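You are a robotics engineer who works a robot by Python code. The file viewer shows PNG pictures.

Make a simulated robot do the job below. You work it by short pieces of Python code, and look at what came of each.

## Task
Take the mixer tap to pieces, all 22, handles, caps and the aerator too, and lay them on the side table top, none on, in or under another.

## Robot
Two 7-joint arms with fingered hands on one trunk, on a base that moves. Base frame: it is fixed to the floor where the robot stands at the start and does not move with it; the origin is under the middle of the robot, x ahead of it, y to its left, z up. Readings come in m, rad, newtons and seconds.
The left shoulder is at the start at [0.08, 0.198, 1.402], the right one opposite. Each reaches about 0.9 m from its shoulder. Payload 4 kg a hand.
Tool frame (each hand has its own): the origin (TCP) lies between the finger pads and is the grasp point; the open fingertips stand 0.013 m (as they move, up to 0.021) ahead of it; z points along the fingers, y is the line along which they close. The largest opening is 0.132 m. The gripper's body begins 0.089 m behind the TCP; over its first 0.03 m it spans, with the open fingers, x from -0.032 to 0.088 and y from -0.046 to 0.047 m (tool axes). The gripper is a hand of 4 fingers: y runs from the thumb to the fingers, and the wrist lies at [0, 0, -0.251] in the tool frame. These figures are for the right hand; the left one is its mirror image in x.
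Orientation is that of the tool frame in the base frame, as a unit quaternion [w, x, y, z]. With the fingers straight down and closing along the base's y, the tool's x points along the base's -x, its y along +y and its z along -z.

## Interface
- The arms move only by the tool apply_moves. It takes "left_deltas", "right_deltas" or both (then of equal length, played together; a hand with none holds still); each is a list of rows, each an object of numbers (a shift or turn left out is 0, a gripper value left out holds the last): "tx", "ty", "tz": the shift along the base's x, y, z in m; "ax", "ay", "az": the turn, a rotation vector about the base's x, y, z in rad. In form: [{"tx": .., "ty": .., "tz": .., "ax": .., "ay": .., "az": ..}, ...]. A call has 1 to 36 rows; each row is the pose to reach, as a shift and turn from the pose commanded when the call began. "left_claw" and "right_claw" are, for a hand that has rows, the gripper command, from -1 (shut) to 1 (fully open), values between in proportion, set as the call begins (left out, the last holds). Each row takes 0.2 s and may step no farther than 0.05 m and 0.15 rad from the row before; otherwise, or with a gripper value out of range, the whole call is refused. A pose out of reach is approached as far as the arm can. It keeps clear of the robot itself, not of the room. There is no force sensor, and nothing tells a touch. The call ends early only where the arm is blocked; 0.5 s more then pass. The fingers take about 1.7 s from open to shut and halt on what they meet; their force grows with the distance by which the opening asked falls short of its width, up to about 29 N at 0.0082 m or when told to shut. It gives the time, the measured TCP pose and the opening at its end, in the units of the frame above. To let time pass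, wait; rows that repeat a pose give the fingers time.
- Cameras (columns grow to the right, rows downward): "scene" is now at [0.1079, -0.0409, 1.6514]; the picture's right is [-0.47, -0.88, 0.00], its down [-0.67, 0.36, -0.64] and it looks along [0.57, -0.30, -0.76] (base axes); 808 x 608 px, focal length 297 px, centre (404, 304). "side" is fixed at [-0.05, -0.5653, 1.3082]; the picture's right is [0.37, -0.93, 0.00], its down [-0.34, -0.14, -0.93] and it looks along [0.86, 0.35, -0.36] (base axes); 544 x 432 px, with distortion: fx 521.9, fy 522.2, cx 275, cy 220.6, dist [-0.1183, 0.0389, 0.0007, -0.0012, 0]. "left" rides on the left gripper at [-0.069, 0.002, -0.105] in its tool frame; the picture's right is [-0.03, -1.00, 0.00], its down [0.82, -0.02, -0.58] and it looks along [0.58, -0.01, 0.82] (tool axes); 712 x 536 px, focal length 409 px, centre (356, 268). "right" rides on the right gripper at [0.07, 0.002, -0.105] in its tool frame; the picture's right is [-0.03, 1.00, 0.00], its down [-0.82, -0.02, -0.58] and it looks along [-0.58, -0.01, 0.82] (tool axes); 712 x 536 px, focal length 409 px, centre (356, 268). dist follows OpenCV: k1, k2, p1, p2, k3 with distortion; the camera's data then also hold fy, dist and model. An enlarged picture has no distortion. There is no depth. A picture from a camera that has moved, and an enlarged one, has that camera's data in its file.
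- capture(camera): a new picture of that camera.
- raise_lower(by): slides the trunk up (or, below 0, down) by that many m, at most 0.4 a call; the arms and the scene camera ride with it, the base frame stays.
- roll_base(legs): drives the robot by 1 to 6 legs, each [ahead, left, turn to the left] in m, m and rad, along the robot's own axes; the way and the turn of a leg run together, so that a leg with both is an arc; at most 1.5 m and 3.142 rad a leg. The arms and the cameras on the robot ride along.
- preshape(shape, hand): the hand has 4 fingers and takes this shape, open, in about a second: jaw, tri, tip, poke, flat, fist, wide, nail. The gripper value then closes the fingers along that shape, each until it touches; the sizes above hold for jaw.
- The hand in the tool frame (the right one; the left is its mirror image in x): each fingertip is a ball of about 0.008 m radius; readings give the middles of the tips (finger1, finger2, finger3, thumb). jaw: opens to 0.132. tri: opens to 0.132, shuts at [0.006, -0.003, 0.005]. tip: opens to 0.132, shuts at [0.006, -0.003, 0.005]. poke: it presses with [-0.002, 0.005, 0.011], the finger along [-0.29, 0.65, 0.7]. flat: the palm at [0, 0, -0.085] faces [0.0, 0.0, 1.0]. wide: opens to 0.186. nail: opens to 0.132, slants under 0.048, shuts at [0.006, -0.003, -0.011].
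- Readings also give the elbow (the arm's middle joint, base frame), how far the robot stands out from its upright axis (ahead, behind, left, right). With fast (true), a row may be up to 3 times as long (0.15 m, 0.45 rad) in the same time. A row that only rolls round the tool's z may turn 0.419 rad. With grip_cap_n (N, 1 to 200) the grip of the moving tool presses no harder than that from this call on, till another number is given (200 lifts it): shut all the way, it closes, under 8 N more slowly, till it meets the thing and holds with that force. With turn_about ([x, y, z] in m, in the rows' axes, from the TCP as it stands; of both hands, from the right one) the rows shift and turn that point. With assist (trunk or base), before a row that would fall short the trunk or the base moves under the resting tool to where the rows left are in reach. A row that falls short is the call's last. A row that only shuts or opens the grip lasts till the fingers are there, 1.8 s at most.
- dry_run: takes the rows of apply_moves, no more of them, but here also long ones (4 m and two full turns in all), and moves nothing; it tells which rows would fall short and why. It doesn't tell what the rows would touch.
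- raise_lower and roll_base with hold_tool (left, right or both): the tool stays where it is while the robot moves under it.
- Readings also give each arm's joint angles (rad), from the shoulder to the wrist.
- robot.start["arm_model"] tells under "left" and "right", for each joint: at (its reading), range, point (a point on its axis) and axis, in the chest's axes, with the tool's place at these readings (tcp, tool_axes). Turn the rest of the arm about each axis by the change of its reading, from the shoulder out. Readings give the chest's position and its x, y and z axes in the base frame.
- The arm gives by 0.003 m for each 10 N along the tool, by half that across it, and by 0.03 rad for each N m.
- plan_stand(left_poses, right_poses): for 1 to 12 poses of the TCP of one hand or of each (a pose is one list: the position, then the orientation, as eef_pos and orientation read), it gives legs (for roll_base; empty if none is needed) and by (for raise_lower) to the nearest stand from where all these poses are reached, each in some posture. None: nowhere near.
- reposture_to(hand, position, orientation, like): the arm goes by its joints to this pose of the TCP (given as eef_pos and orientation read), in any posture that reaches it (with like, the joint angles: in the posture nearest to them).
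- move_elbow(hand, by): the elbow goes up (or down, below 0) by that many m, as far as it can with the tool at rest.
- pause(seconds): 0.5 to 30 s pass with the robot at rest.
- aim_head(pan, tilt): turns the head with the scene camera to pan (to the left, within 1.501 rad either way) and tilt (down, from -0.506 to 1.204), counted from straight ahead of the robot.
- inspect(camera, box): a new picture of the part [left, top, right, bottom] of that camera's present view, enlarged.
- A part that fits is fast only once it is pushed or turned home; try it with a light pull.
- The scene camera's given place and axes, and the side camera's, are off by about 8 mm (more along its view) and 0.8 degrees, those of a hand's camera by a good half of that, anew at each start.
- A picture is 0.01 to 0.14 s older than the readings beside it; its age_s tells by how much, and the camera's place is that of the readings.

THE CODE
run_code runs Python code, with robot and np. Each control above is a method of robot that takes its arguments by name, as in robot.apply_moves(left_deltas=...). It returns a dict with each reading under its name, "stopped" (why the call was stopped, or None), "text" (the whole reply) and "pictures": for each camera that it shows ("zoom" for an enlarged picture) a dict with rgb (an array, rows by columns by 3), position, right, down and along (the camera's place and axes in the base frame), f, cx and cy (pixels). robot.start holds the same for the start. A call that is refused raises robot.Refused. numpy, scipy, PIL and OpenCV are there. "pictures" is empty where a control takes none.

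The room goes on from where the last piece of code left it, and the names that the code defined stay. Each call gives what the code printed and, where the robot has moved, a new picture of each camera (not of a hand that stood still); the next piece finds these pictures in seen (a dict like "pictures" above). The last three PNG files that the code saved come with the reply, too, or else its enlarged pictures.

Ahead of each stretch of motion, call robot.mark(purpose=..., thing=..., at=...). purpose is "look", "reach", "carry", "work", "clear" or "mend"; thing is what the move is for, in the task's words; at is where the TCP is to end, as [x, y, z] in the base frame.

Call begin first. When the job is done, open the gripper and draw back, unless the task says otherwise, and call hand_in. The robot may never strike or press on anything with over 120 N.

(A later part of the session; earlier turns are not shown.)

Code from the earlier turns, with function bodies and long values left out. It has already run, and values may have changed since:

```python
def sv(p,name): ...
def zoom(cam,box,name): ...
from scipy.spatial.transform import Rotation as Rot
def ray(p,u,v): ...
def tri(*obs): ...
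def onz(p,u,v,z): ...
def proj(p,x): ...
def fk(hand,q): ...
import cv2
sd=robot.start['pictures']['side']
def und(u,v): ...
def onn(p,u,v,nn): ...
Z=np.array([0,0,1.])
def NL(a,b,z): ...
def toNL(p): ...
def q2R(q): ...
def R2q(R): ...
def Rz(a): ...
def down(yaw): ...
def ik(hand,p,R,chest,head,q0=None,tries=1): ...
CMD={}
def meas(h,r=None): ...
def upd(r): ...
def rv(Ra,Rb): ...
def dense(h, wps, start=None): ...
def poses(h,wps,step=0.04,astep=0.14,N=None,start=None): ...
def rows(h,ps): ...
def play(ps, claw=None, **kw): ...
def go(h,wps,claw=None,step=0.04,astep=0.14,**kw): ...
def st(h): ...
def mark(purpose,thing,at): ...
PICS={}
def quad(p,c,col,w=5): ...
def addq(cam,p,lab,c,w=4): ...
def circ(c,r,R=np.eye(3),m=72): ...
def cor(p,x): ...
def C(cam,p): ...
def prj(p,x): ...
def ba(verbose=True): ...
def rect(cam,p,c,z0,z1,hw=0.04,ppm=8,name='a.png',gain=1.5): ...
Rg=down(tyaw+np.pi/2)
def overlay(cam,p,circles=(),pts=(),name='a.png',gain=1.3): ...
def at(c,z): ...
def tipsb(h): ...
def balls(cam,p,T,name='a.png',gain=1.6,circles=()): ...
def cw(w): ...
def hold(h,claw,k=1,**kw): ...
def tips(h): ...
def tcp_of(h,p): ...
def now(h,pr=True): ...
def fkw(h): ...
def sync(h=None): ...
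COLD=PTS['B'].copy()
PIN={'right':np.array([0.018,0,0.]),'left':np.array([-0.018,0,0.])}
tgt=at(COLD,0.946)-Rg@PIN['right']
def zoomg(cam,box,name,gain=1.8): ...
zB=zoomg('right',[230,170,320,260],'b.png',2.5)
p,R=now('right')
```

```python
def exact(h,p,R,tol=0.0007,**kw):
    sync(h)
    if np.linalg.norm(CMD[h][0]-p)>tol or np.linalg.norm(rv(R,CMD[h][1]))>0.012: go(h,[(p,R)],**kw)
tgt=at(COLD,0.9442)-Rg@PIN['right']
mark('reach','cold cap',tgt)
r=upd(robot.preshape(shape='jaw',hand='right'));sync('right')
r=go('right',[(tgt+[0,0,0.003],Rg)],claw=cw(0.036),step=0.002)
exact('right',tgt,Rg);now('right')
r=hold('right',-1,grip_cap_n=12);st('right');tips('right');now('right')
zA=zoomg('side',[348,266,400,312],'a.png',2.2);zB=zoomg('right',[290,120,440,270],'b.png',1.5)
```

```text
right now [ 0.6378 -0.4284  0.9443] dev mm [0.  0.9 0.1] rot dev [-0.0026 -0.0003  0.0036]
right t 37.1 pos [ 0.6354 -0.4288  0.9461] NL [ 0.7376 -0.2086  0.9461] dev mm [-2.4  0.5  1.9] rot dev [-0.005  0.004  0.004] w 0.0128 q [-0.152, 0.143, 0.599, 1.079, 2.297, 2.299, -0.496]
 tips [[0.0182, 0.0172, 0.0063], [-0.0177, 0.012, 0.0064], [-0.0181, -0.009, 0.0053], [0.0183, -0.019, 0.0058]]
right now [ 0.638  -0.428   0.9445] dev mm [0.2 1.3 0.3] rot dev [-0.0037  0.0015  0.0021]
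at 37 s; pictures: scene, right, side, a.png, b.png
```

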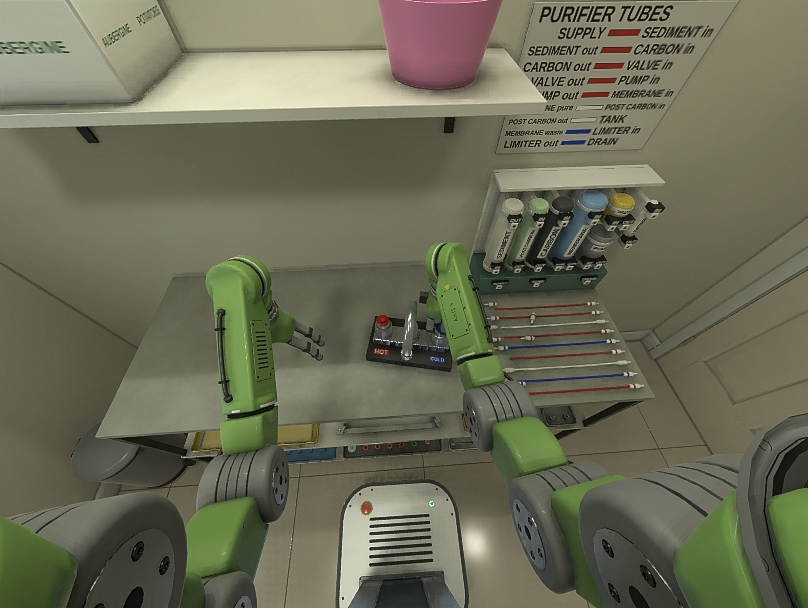

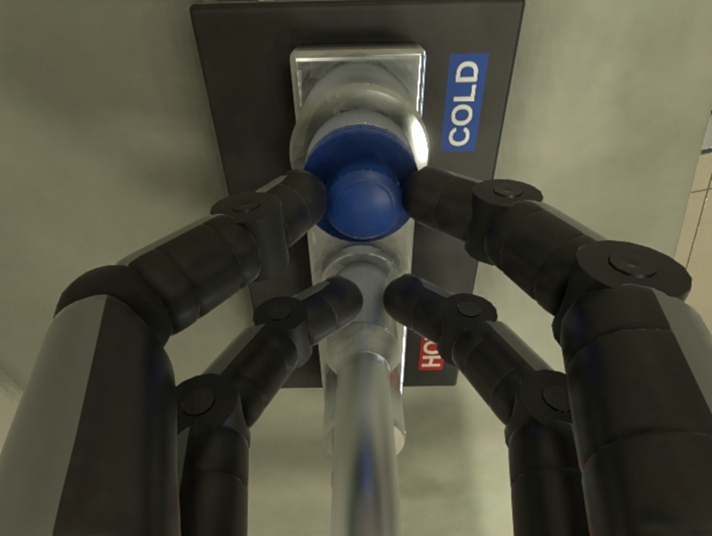

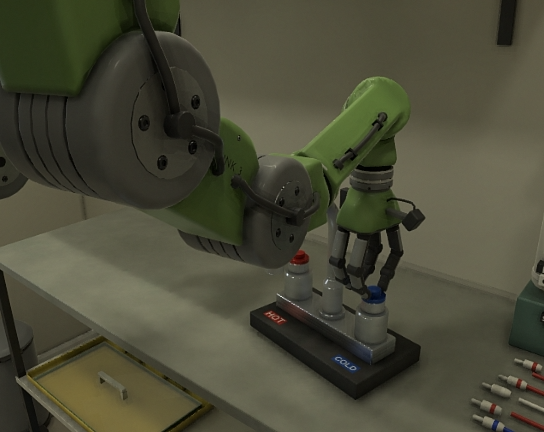

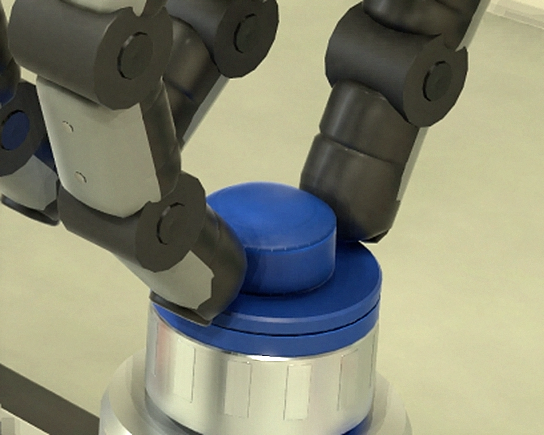

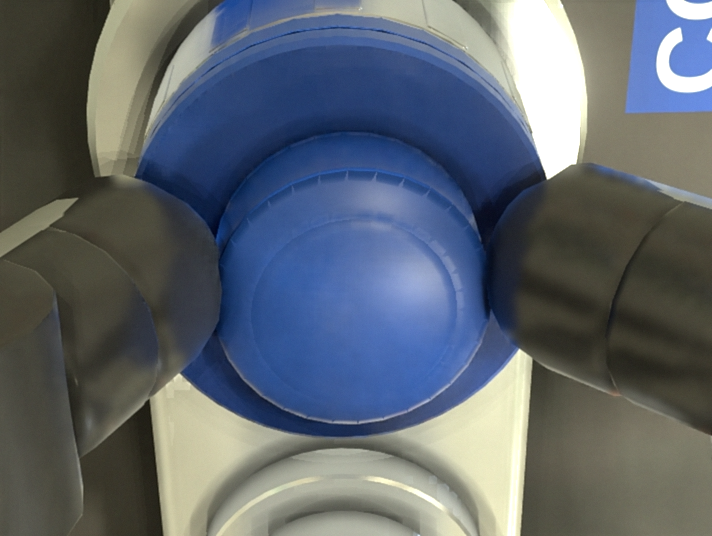

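```python
mark('work','cold cap',tgt+[0,0,0.015])
r=go('right',[(tgt+[0,0,0.015],Rg)],step=0.004);st('right');tips('right');now('right')
zA=zoomg('side',[345,258,405,312],'a.png',2.2);zB=zoomg('right',[290,120,440,270],'b.png',1.5)
```

```text
right t 38.2 pos [ 0.6365 -0.4291  0.9589] NL [ 0.7388 -0.2086  0.9589] dev mm [-1.3  0.2 -0.3] rot dev [-0.005  0.001  0.004] w 0.0096 q [-0.15, 0.131, 0.641, 1.082, 2.262, 2.351, -0.534]
 tips [[0.018, 0.0154, 0.0054], [-0.0176, 0.007, 0.0045], [-0.0185, -0.0045, 0.0048], [0.0179, -0.0168, 0.005]]
right now [ 0.6368 -0.4283  0.9587] dev mm [-1.   1.  -0.5] rot dev [-0.0031  0.0004  0.0019]
at 38 s; pictures: scene, right, side, a.png, b.png
```

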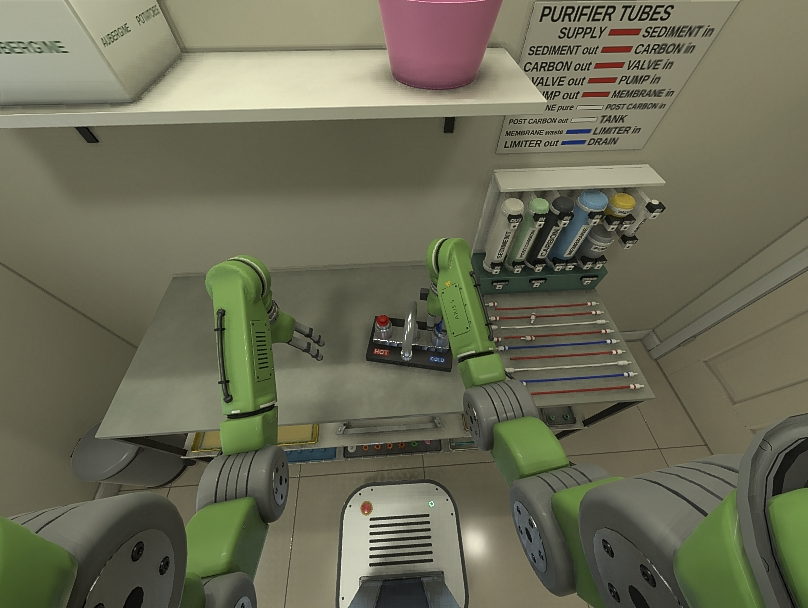

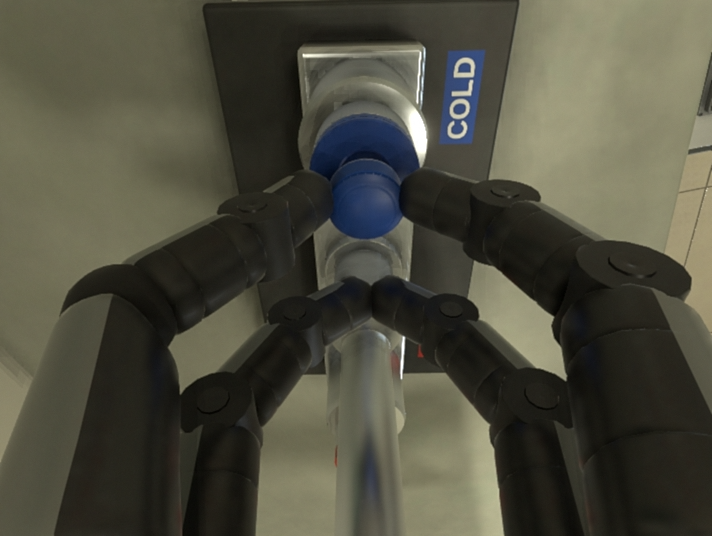

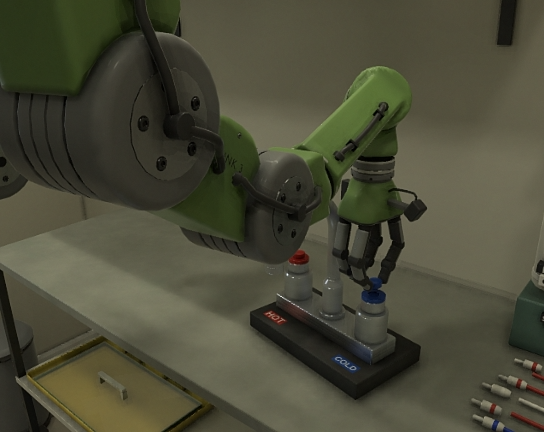

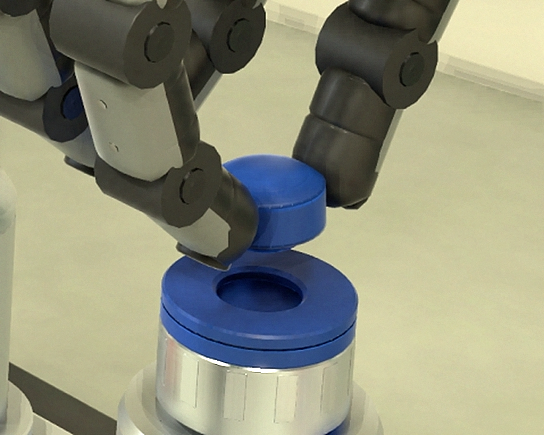

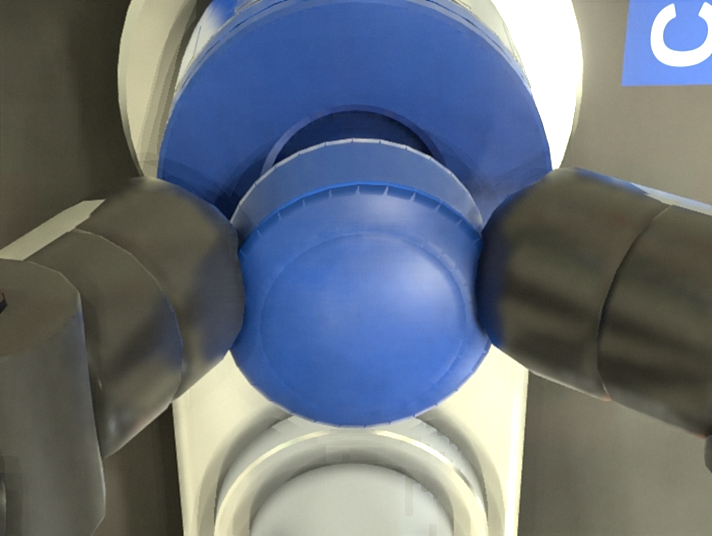

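```python
q=C('right',PICS['r1'])
for uv in [(370,274),(371,339),(385,361),(385,391),(367,441),(310,195),(341,229),(388,462),(300,137),(600,125),(545,274),(485,388)]:
    print(uv,toNL(onz(q,*uv,0.81)))
TABLE=0.8063
def arc(h,p1,R1,up,pre=0.02,spin=0.):
    # rounded lift-over-and-down path to p1
    p0,R0=CMD[h];a=at(p0,up);b=at(p1,up);D=np.linalg.norm((b-a)[:2]);u=(b-a)/max(D,1e-6);k=min(0.03,D/3)
    d=rv(Rz(-spin)@R1,R0);Rt=lambda t:Rz(spin*t)@Rot.from_rotvec(d*t).as_matrix()@R0
    ka=min(k,max(up-p0[2],0)*.5);kb=min(k,max(up-p1[2],0)*.5)
    pts=[(a-Z*ka,0),(a+u*k*.3-Z*ka*.3,.03),(a+u*k,.12),(b-u*k,.88),(b-u*k*.3-Z*kb*.3,.97),(b-Z*kb,1),(np.array(p1),1)]
    out=[];t0=0
    for p,t in pts: out.append((p,Rt(t),spin*(t-t0)));t0=t
    return out
def seq(h,*segs,claw=None,**kw):
    ps=[];s=CMD[h]
    for wps,step in segs: ps+=poses(h,wps,step,start=s);s=ps[-1]
    return play({h:ps},None if claw is None else {h:claw},**kw)
PLACED={}
slot=NL(0.595,-0.275,TABLE);PLACED['cold cap']=slot
tgt=at(slot,TABLE+0.0165)-Rg@PIN['right']
mark('carry','cold cap',tgt)
r=seq('right',(arc('right',tgt+Z*0.02,Rg,0.975),0.03),([(tgt,Rg)],0.007));st('right');tips('right');now('right')
zB=zoomg('right',[290,120,440,270],'b.png',1.5)
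def zoomat(cam,x,half,name,gain=1.8):
    p=robot.capture(camera=cam)['pictures'][cam];q=C(cam,p)
    if cam=='side':
        d=x-q['position'];X=np.array([[d@q['right'],d@q['down'],d@q['along']]])
        K=np.array([[sd['f'],0,sd['cx']],[0,sd['fy'],sd['cy']],[0,0,1]]);u,v=cv2.projectPoints(X,np.zeros(3),np.zeros(3),K,sd['dist'])[0][0,0]
    else: u,v=prj(q,x)
    H,W=p['rgb'].shape[:2];hp=half*q['f']/((x-q['position'])@q['along']);hw=hp*W/H
    hp=min(hp,H/2);hw=min(hw,W/2);u=np.clip(u,hw,W-hw);v=np.clip(v,hp,H-hp)
    return zoomg(cam,[u-hw,v-hp,u+hw,v+hp],name,gain)
zA=zoomat('side',slot+Z*0.015,0.035,'a.png')
```

```text
(370, 274) [ 0.6497 -0.4038  0.81  ]
(371, 339) [ 0.7258 -0.4036  0.81  ]
(385, 361) [ 0.7566 -0.39    0.81  ]
(385, 391) [ 0.8026 -0.3895  0.81  ]
(367, 441) [ 0.8937 -0.4096  0.81  ]
(310, 195) [ 0.5763 -0.4475  0.81  ]
(341, 229) [ 0.6058 -0.4261  0.81  ]
(388, 462) [ 0.9399 -0.3841  0.81  ]
(300, 137) [ 0.5335 -0.4503  0.81  ]
(600, 125) [ 0.5312 -0.2492  0.81  ]
(545, 274) [ 0.654  -0.2569  0.81  ]
(485, 388) [ 0.8006 -0.2849  0.81  ]
right t 41.2 pos [ 0.4859 -0.4311  0.8232] NL [ 0.5963 -0.2576  0.8232] dev mm [-2.2  0.5  0.4] rot dev [-0.004  0.002  0.004] w 0.0105 q [-0.066, -0.293, 0.471, 1.419, 2.503, 1.95, -0.377]
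 tips [[0.018, 0.0154, 0.0054], [-0.0176, 0.007, 0.0045], [-0.0185, -0.0045, 0.0048], [0.0179, -0.0168, 0.005]]
right now [ 0.4875 -0.4322  0.823 ] dev mm [-0.6 -0.6  0.2] rot dev [-0.0033  0.0021  0.0045]
at 41 s; pictures: scene, right, side, b.png, a.png
```

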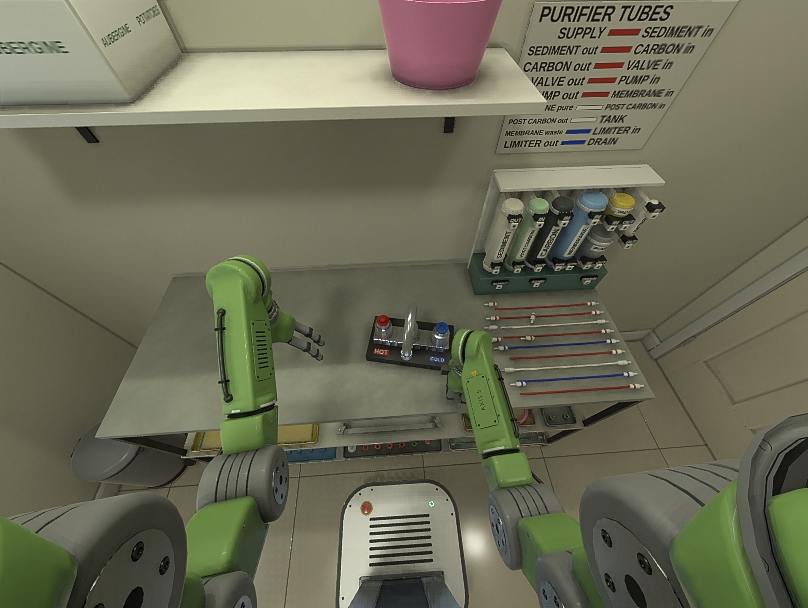

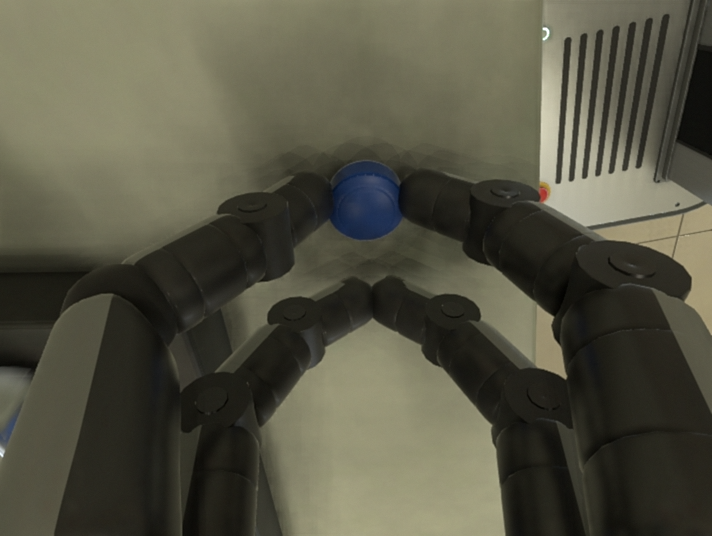

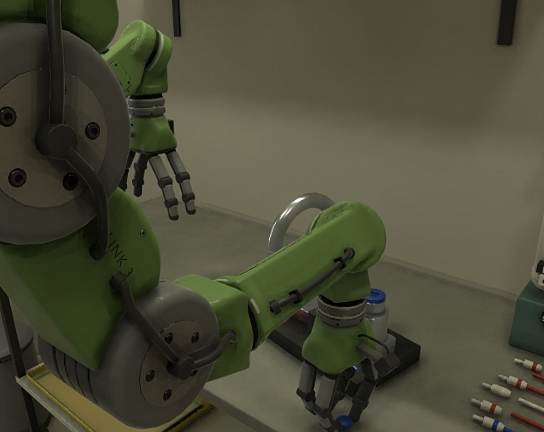

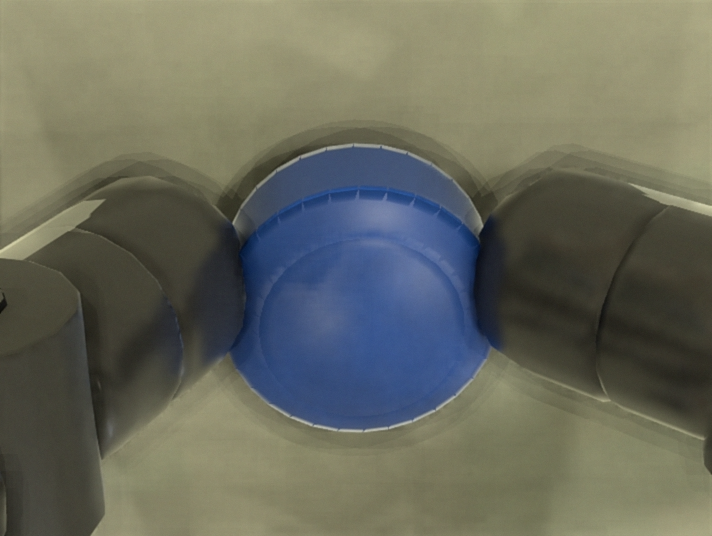

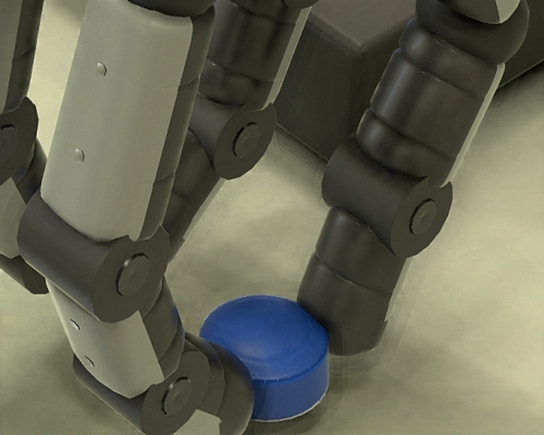

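```python
r=go('right',[(tgt-Z*0.0025,Rg)]);now('right')
mark('clear','cold cap',tgt+Z*0.05)
r=hold('right',cw(0.045));sync('right')
zB=zoomg('right',[290,120,440,270],'b.png',1.5)
tgt=at(COLD,0.9255)
mark('reach','cold handle',tgt)
r=seq('right',(arc('right',tgt+Z*0.02,Rg,0.975),0.04),([(tgt+Z*0.003,Rg)],0.012))
zC=zoomat('right',at(COLD,0.93),0.03,'c.png',1.5)
exact('right',tgt,Rg);now('right')
r=hold('right',-1,grip_cap_n=20);st('right');tips('right');now('right')
mark('work','cold handle',tgt+Z*0.03)
r=go('right',[(tgt+Z*0.03,Rg)],step=0.008);st('right');tips('right');now('right')
zA=zoomat('side',at(COLD,0.93),0.04,'a.png')
```

```text
right now [ 0.4878 -0.4305  0.8201] dev mm [-0.3  1.1 -0.2] rot dev [-0.0036  0.0002  0.0022]
right now [ 0.6293 -0.4457  0.9255] dev mm [ 0.4 -0.7  0. ] rot dev [-0.0026  0.003  -0.0062]
right t 48.0 pos [ 0.6267 -0.4471  0.9242] NL [ 0.7351 -0.2287  0.9242] dev mm [-2.2 -2.1 -1.3] rot dev [-0.004  0.007 -0.006] w 0.0127 q [-0.112, 0.147, 0.525, 1.112, 2.337, 2.236, -0.487]
 tips [[0.0191, 0.0111, 0.004], [-0.0179, 0.017, 0.0039], [-0.0178, -0.0172, 0.0047], [0.0188, -0.0101, 0.0044]]
right now [ 0.6287 -0.4462  0.9229] dev mm [-0.2 -1.3 -2.6] rot dev [-0.0032  0.0044 -0.0063]
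right t 49.3 pos [ 0.6272 -0.4463  0.9544] NL [ 0.7353 -0.2278  0.9544] dev mm [-1.7 -1.3 -1.1] rot dev [-0.005  0.004 -0.008] w 0.0104 q [-0.112, 0.12, 0.614, 1.122, 2.255, 2.361, -0.571]
 tips [[0.0178, 0.0074, 0.0024], [-0.0179, 0.0145, 0.0043], [-0.0184, -0.0172, 0.0057], [0.0195, -0.0053, 0.0032]]
right now [ 0.6287 -0.4474  0.9548] dev mm [-0.2 -2.4 -0.7] rot dev [-0.0052  0.0026 -0.0061]
at 49 s; pictures: scene, right, side, b.png, c.png, a.png
```

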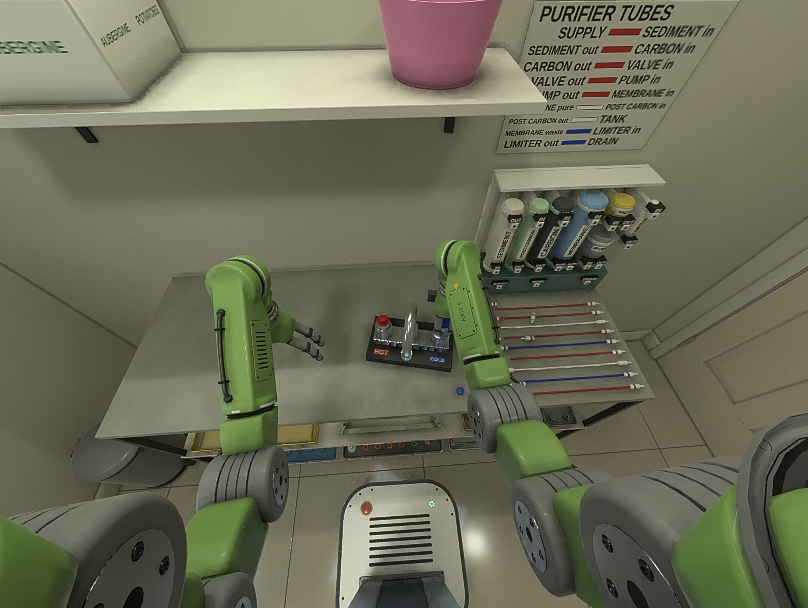

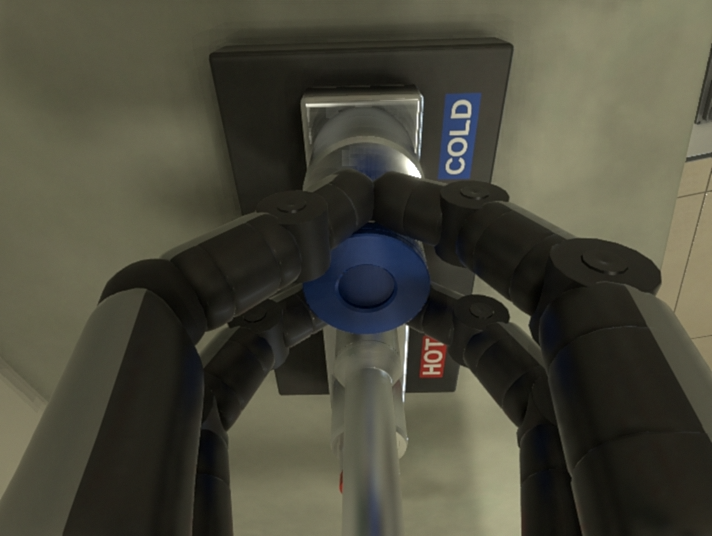

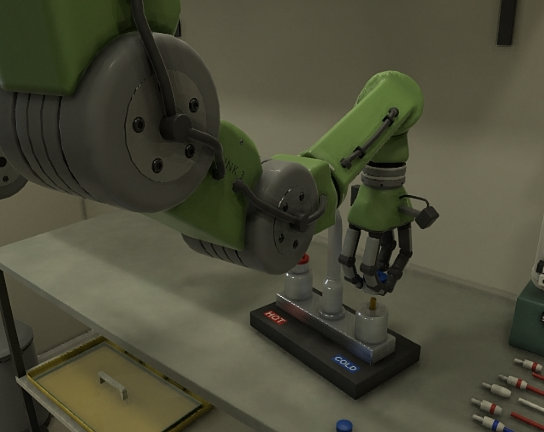

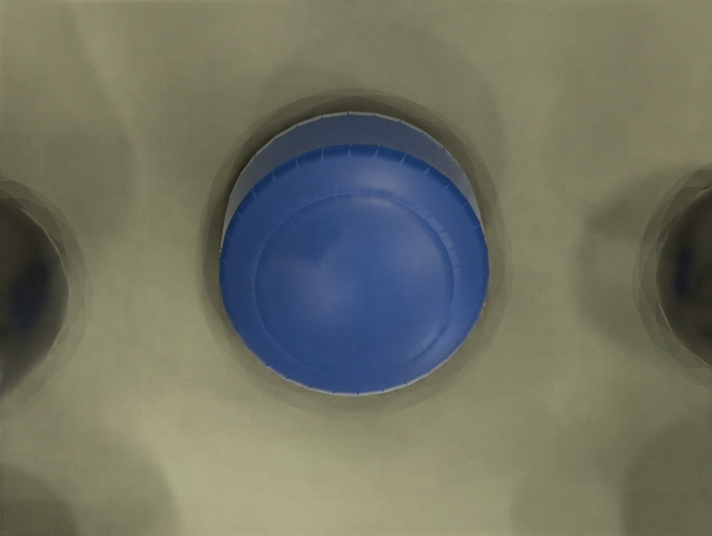

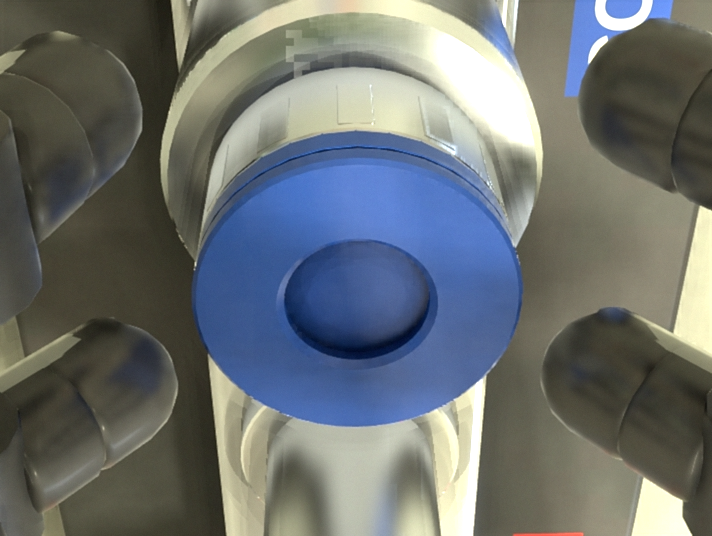

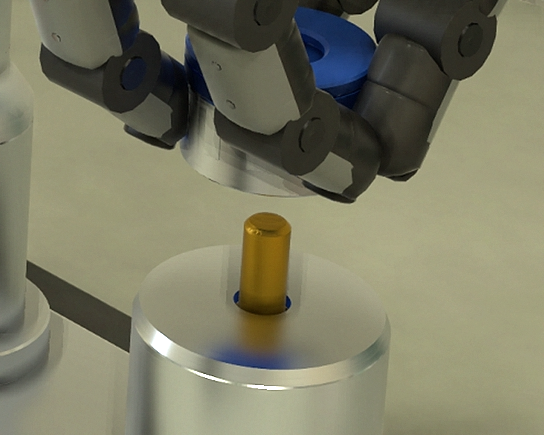

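```python
slot=NL(0.595,-0.345,TABLE);PLACED['cold handle']=slot
tgt=at(slot,TABLE+0.016)+Rg@[0.004,0,0]
mark('carry','cold handle',tgt)
r=seq('right',(arc('right',tgt+Z*0.02,Rg,0.97),0.035),([(tgt,Rg)],0.007));st('right');tips('right');now('right')
zB=zoomat('right',slot+Z*0.012,0.03,'b.png',1.5)
zA=zoomat('side',at(COLD,0.89),0.045,'a.png')
```

```text
right t 52.4 pos [ 0.455  -0.5179  0.8207] NL [ 0.5941 -0.3497  0.8207] dev mm [-0.3 -0.7 -1.6] rot dev [-0.006  0.003 -0.008] w 0.0103 q [0.222, -0.288, 0.48, 1.393, 2.512, 1.93, -0.646]
 tips [[0.0178, 0.0074, 0.0024], [-0.0179, 0.0145, 0.0043], [-0.0184, -0.0172, 0.0057], [0.02, -0.0054, 0.0028]]
right now [ 0.4537 -0.519   0.8199] dev mm [-1.7 -1.8 -2.4] rot dev [-0.0031  0.0022 -0.0058]
at 52 s; pictures: scene, right, side, b.png, a.png
```

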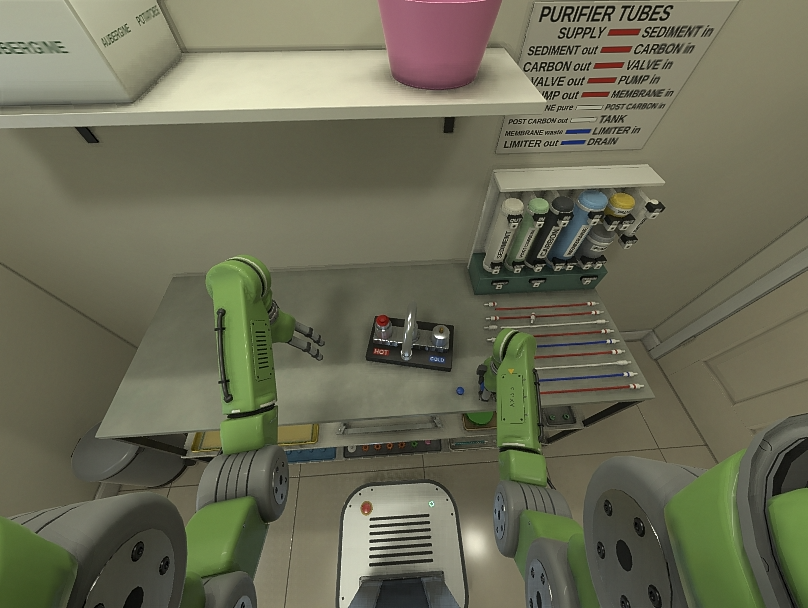

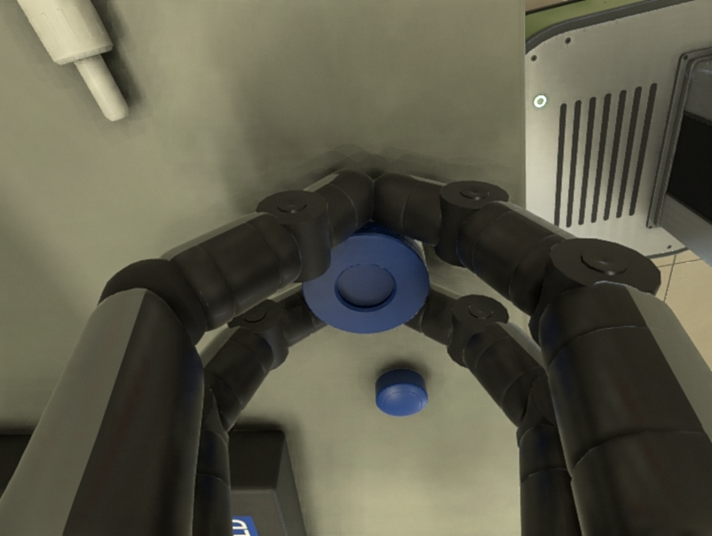

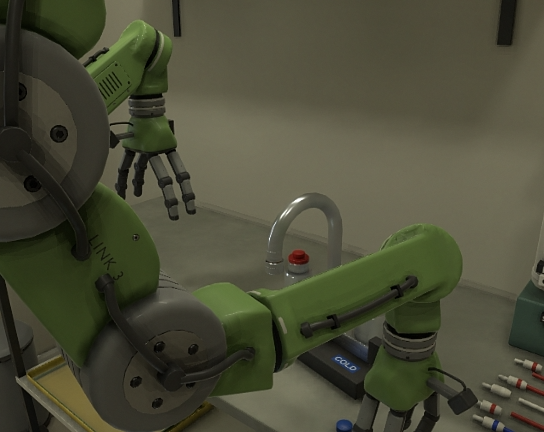

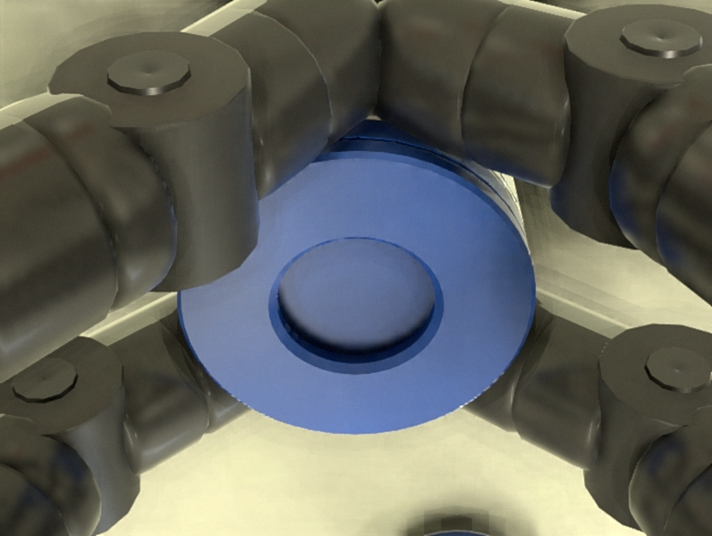

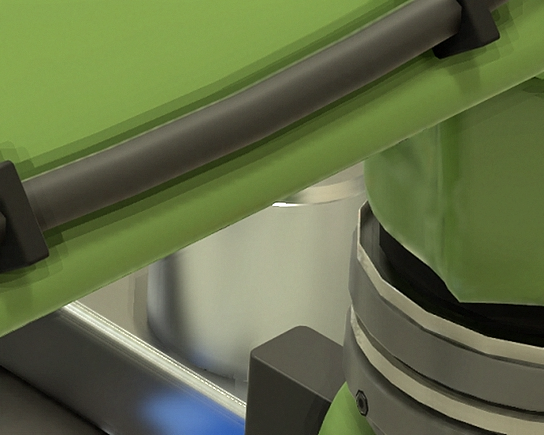

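```python
mark('clear','cold handle',tgt+Z*0.05)
r=hold('right',cw(0.055));sync('right')
Y0=-1.25
tgt=at(COLD,0.898)
mark('reach','cold sleeve',tgt)
r=seq('right',(arc('right',at(COLD,0.945),down(Y0),0.96),0.04))
zC=zoomat('right',at(COLD,0.90),0.04,'c.png',1.3);overlay('right',zC,[(at(COLD,0.9055),0.0245),(at(COLD,0.922),0.004)],name='c.png');st('right');now('right')
zA=zoomat('side',at(COLD,0.90),0.05,'a.png')
```

```text
right t 57.9 pos [ 0.6289 -0.4444  0.9453] NL [ 0.7363 -0.2255  0.9453] dev mm [0.  0.6 0.3] rot dev [-0.002  0.004  0.   ] w 0.0553 q [-0.115, 0.312, 0.182, 1.408, 2.19, 2.452, 1.667]
right now [ 0.6279 -0.4438  0.9455] dev mm [-1.   1.2  0.5] rot dev [-0.0014  0.0042  0.0019]
at 58 s; pictures: scene, right, side, c.png, a.png
```

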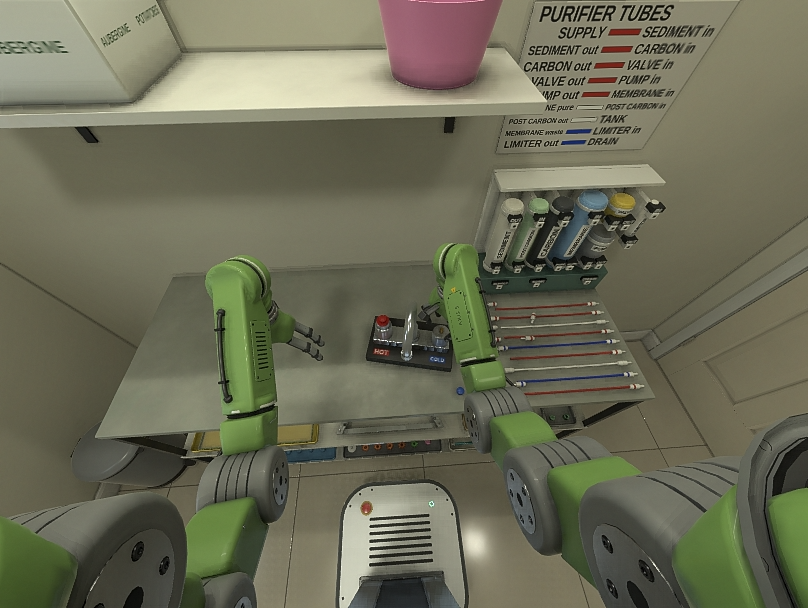

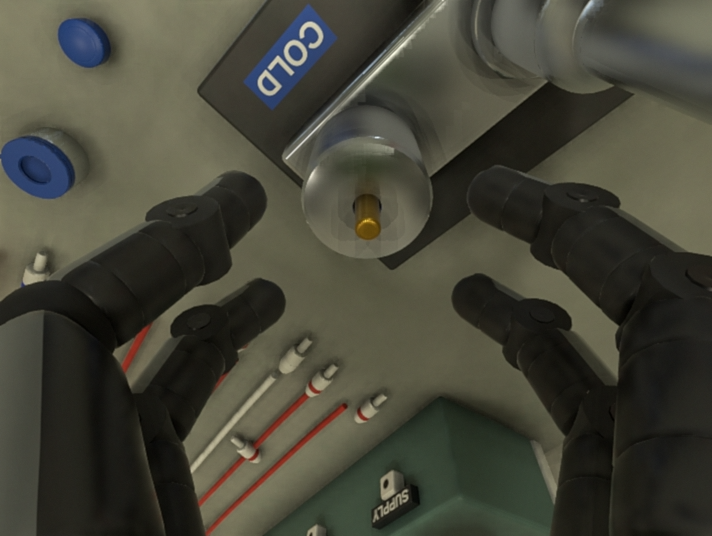

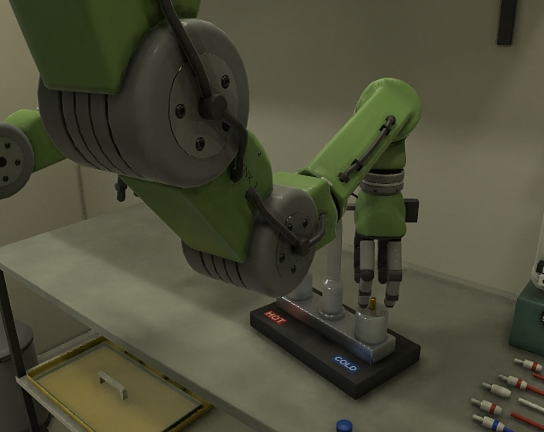

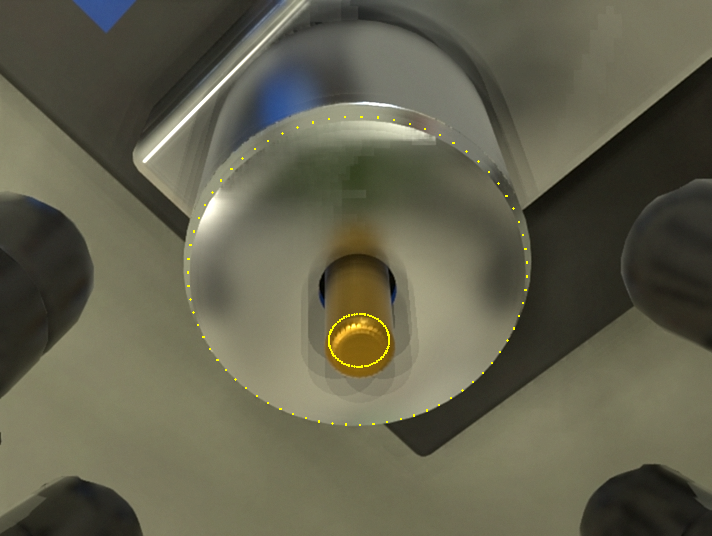

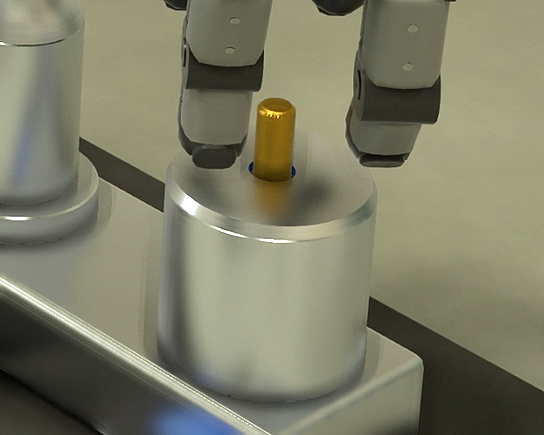

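```python
addq('right',seen['right'],'C',[(336,38),(271,110),(243,81),(308,5)],3)
def wfor(d,over=0.009): return 2*np.sqrt(max((d/2+0.0075)**2-0.018**2,0))-0.016-over
print(wfor(0.05))
sync('right');R1=down(Y0)
r=go('right',[(tgt,R1)],step=0.015);now('right')
r=hold('right',cw(wfor(0.05)),grip_cap_n=200);st('right');tips('right');p_g,_=now('right')
mark('work','cold sleeve',tgt+Z*0.005)
r=go('right',[(tgt+Z*0.005,R1)],step=0.0025);st('right');tips('right');now('right')
zA=zoomat('side',at(COLD,0.89),0.05,'a.png');zC=zoomat('right',at(COLD,0.90),0.04,'c.png',1.3)
```

```text
0.029120236510939236
right now [ 0.631  -0.4462  0.8975] dev mm [ 2.1 -1.2 -0.5] rot dev [ 0.0027 -0.0033  0.0031]
right t 60.4 pos [ 0.6303 -0.4453  0.8982] NL [ 0.7379 -0.2259  0.8982] dev mm [ 1.4 -0.3  0.2] rot dev [ 0.002 -0.004  0.003] w 0.0309 q [-0.11, 0.342, 0.077, 1.353, 2.368, 2.203, 1.831]
 tips [[0.018, 0.0232, 0.0049], [-0.0178, 0.0206, 0.0045], [-0.0173, -0.0218, 0.004], [0.0196, -0.0213, 0.0037]]
right now [ 0.6309 -0.4462  0.8977] dev mm [ 2.  -1.2 -0.3] rot dev [ 0.002  -0.0047  0.0035]
right t 61.3 pos [ 0.6305 -0.4461  0.9032] NL [ 0.7384 -0.2266  0.9032] dev mm [ 1.6 -1.1  0.2] rot dev [ 0.002 -0.004  0.003] w 0.0317 q [-0.11, 0.337, 0.087, 1.361, 2.351, 2.227, 1.813]
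 tips [[0.018, 0.0232, 0.0049], [-0.0179, 0.0226, 0.0051], [-0.0182, -0.0228, 0.0046], [0.0188, -0.0235, 0.0056]]
right now [ 0.6308 -0.4467  0.9043] dev mm [ 1.9 -1.7  1.3] rot dev [ 0.0016 -0.0047  0.0061]
at 61 s; pictures: scene, right, side, a.png, c.png
```

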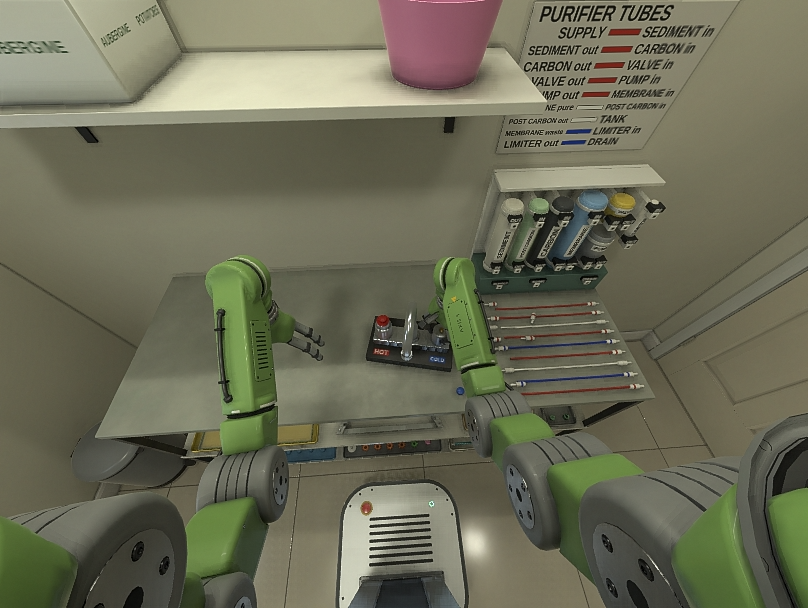

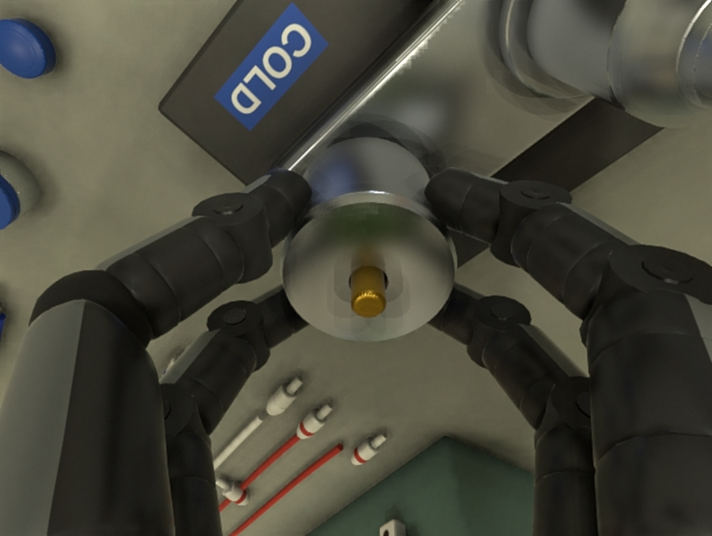

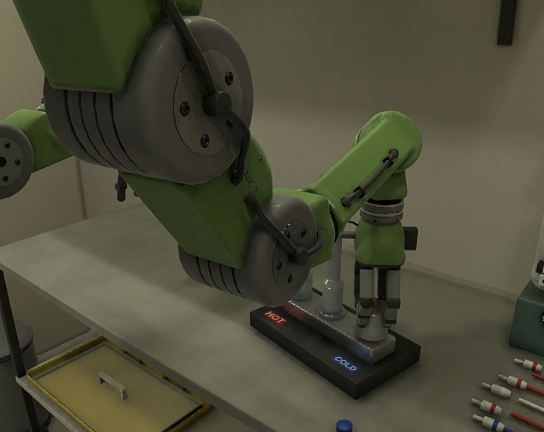

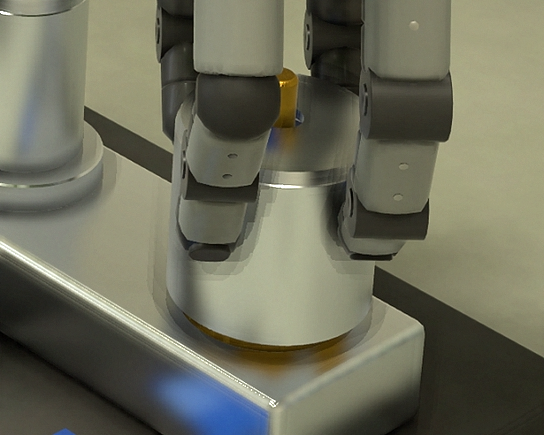

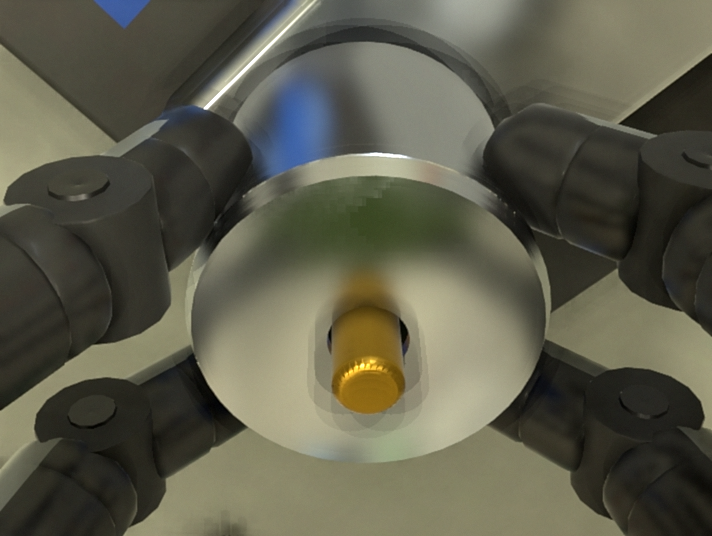

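```python
def wfor(d,over=0.008): return max(0.,2*np.sqrt(max((d/2+0.005)**2-0.018**2,0))-0.016-over)
sync('right');lift=CMD['right'][0][2]-p_g[2]
top=at(COLD,0.898+0.074)
mark('work','cold sleeve',top)
r=seq('right',([(at(COLD,0.908),R1)],0.002),([(top,R1)],0.012),claw=cw(0.024));st('right');tips('right');now('right')
zA=zoomat('side',at(COLD,0.91),0.06,'a.png');zC=zoomat('right',at(COLD,0.92),0.06,'c.png',1.3)
```

```text
right t 63.5 pos [ 0.6273 -0.4429  0.9712] NL [ 0.7343 -0.2246  0.9712] dev mm [-1.6  2.1 -0.8] rot dev [-0.004 -0.002 -0.005] w 0.0311 q [-0.117, 0.29, 0.264, 1.421, 2.082, 2.588, 1.567]
 tips [[0.0183, 0.0234, 0.0038], [-0.0179, 0.0211, 0.0041], [-0.0183, -0.0221, 0.0039], [0.0197, -0.0218, 0.0045]]
right now [ 0.6278 -0.4442  0.9715] dev mm [-1.1  0.8 -0.5] rot dev [-0.0075 -0.0007 -0.0064]
at 64 s; pictures: scene, right, side, a.png, c.png
```

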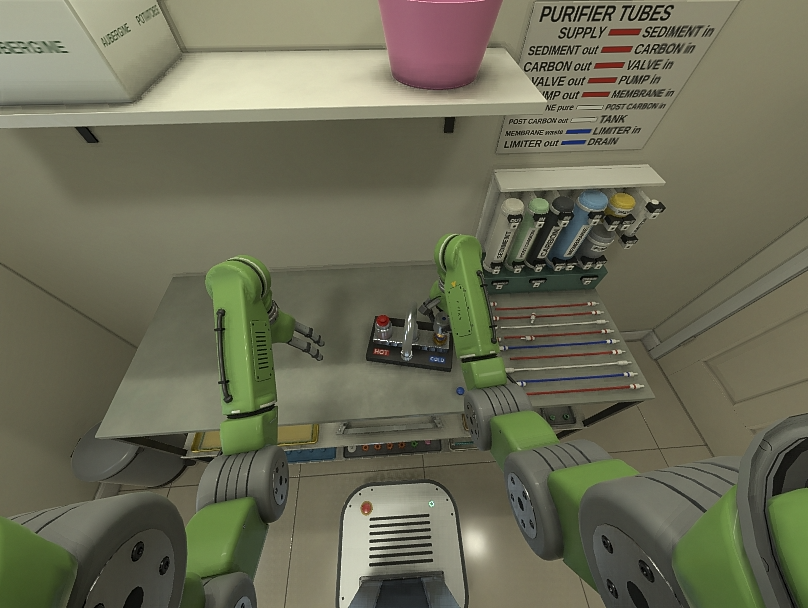

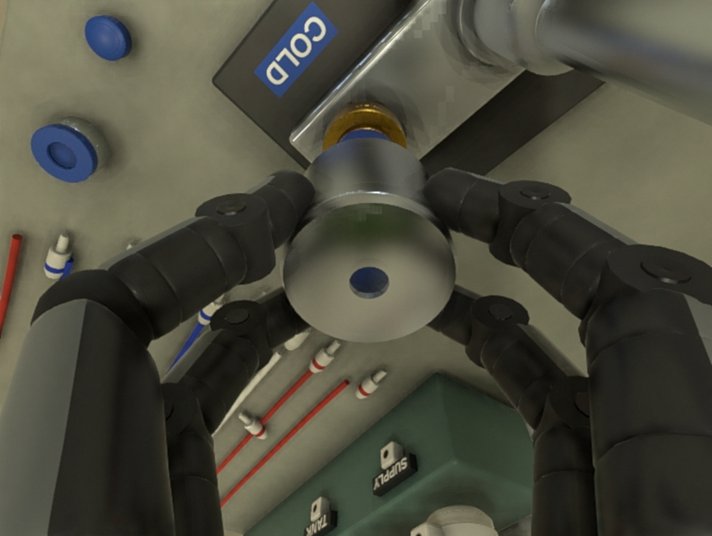

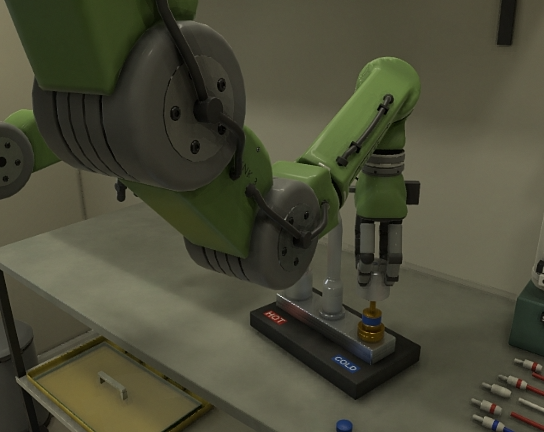

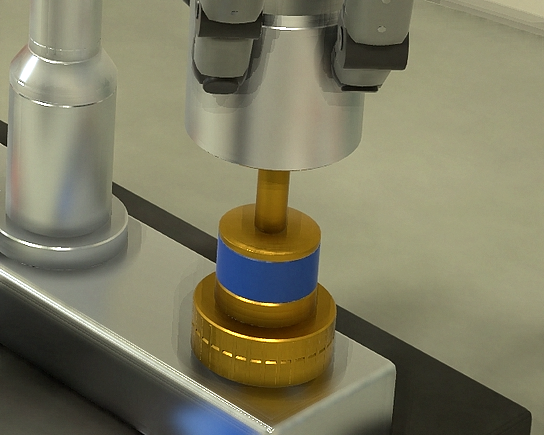

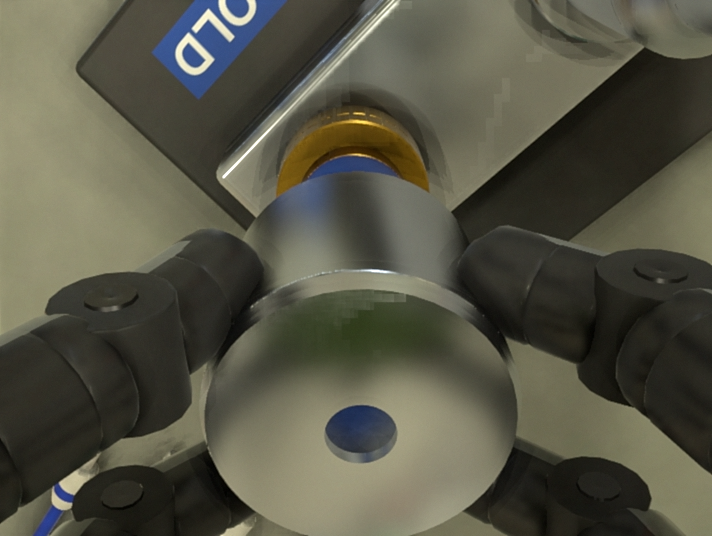

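```python
def putdown(h,thing,slot,dzb,R,up,wopen,off=(0,0,0),spin=0.,step=0.04):
    # dzb: TCP height above the part's bottom; off: the part's axis in the tool frame
    PLACED[thing]=slot
    tgt=at(slot,TABLE+dzb)-R@np.array(off,float);tgt[2]=TABLE+dzb
    mark('carry',thing,tgt)
    seq(h,(arc(h,tgt+Z*0.022,R,up,spin=spin),step),([(tgt+Z*0.004,R)],0.009))
    sync(h);go(h,[(at(CMD[h][0],tgt[2]),R)]);now(h);tips(h)
    mark('clear',thing,tgt+Z*0.05)
    hold(h,cw(wopen));sync(h)
putdown('right','cold sleeve',NL(0.69,-0.333,TABLE),0.0355,R1,0.975,0.052)
zA=zoomat('side',at(COLD,0.89),0.045,'a.png')
mark('reach','cold cartridge nut',at(COLD,0.874))
r=seq('right',(arc('right',at(COLD,0.935),R1,0.955),0.04));now('right')
zB=zoomat('side',at(COLD,0.89),0.045,'b.png');rect('side',zB,COLD,0.845,0.935,ppm=7,name='b.png')
zC=zoomat('right',at(COLD,0.89),0.035,'c.png',1.3)
```

```text
right now [ 0.5513 -0.5329  0.8412] dev mm [ 0.4 -0.2 -0.6] rot dev [ 0.0021 -0.0034  0.0039]
 tips [[0.0183, 0.0234, 0.0038], [-0.0187, 0.0205, 0.0045], [-0.0178, -0.0211, 0.0041], [0.0185, -0.0215, 0.0048]]
right now [ 0.6295 -0.445   0.9357] dev mm [0.6 0.  0.7] rot dev [-0.0003 -0.0002  0.0005]
at 69 s; pictures: scene, right, side, a.png, b.png, c.png
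```

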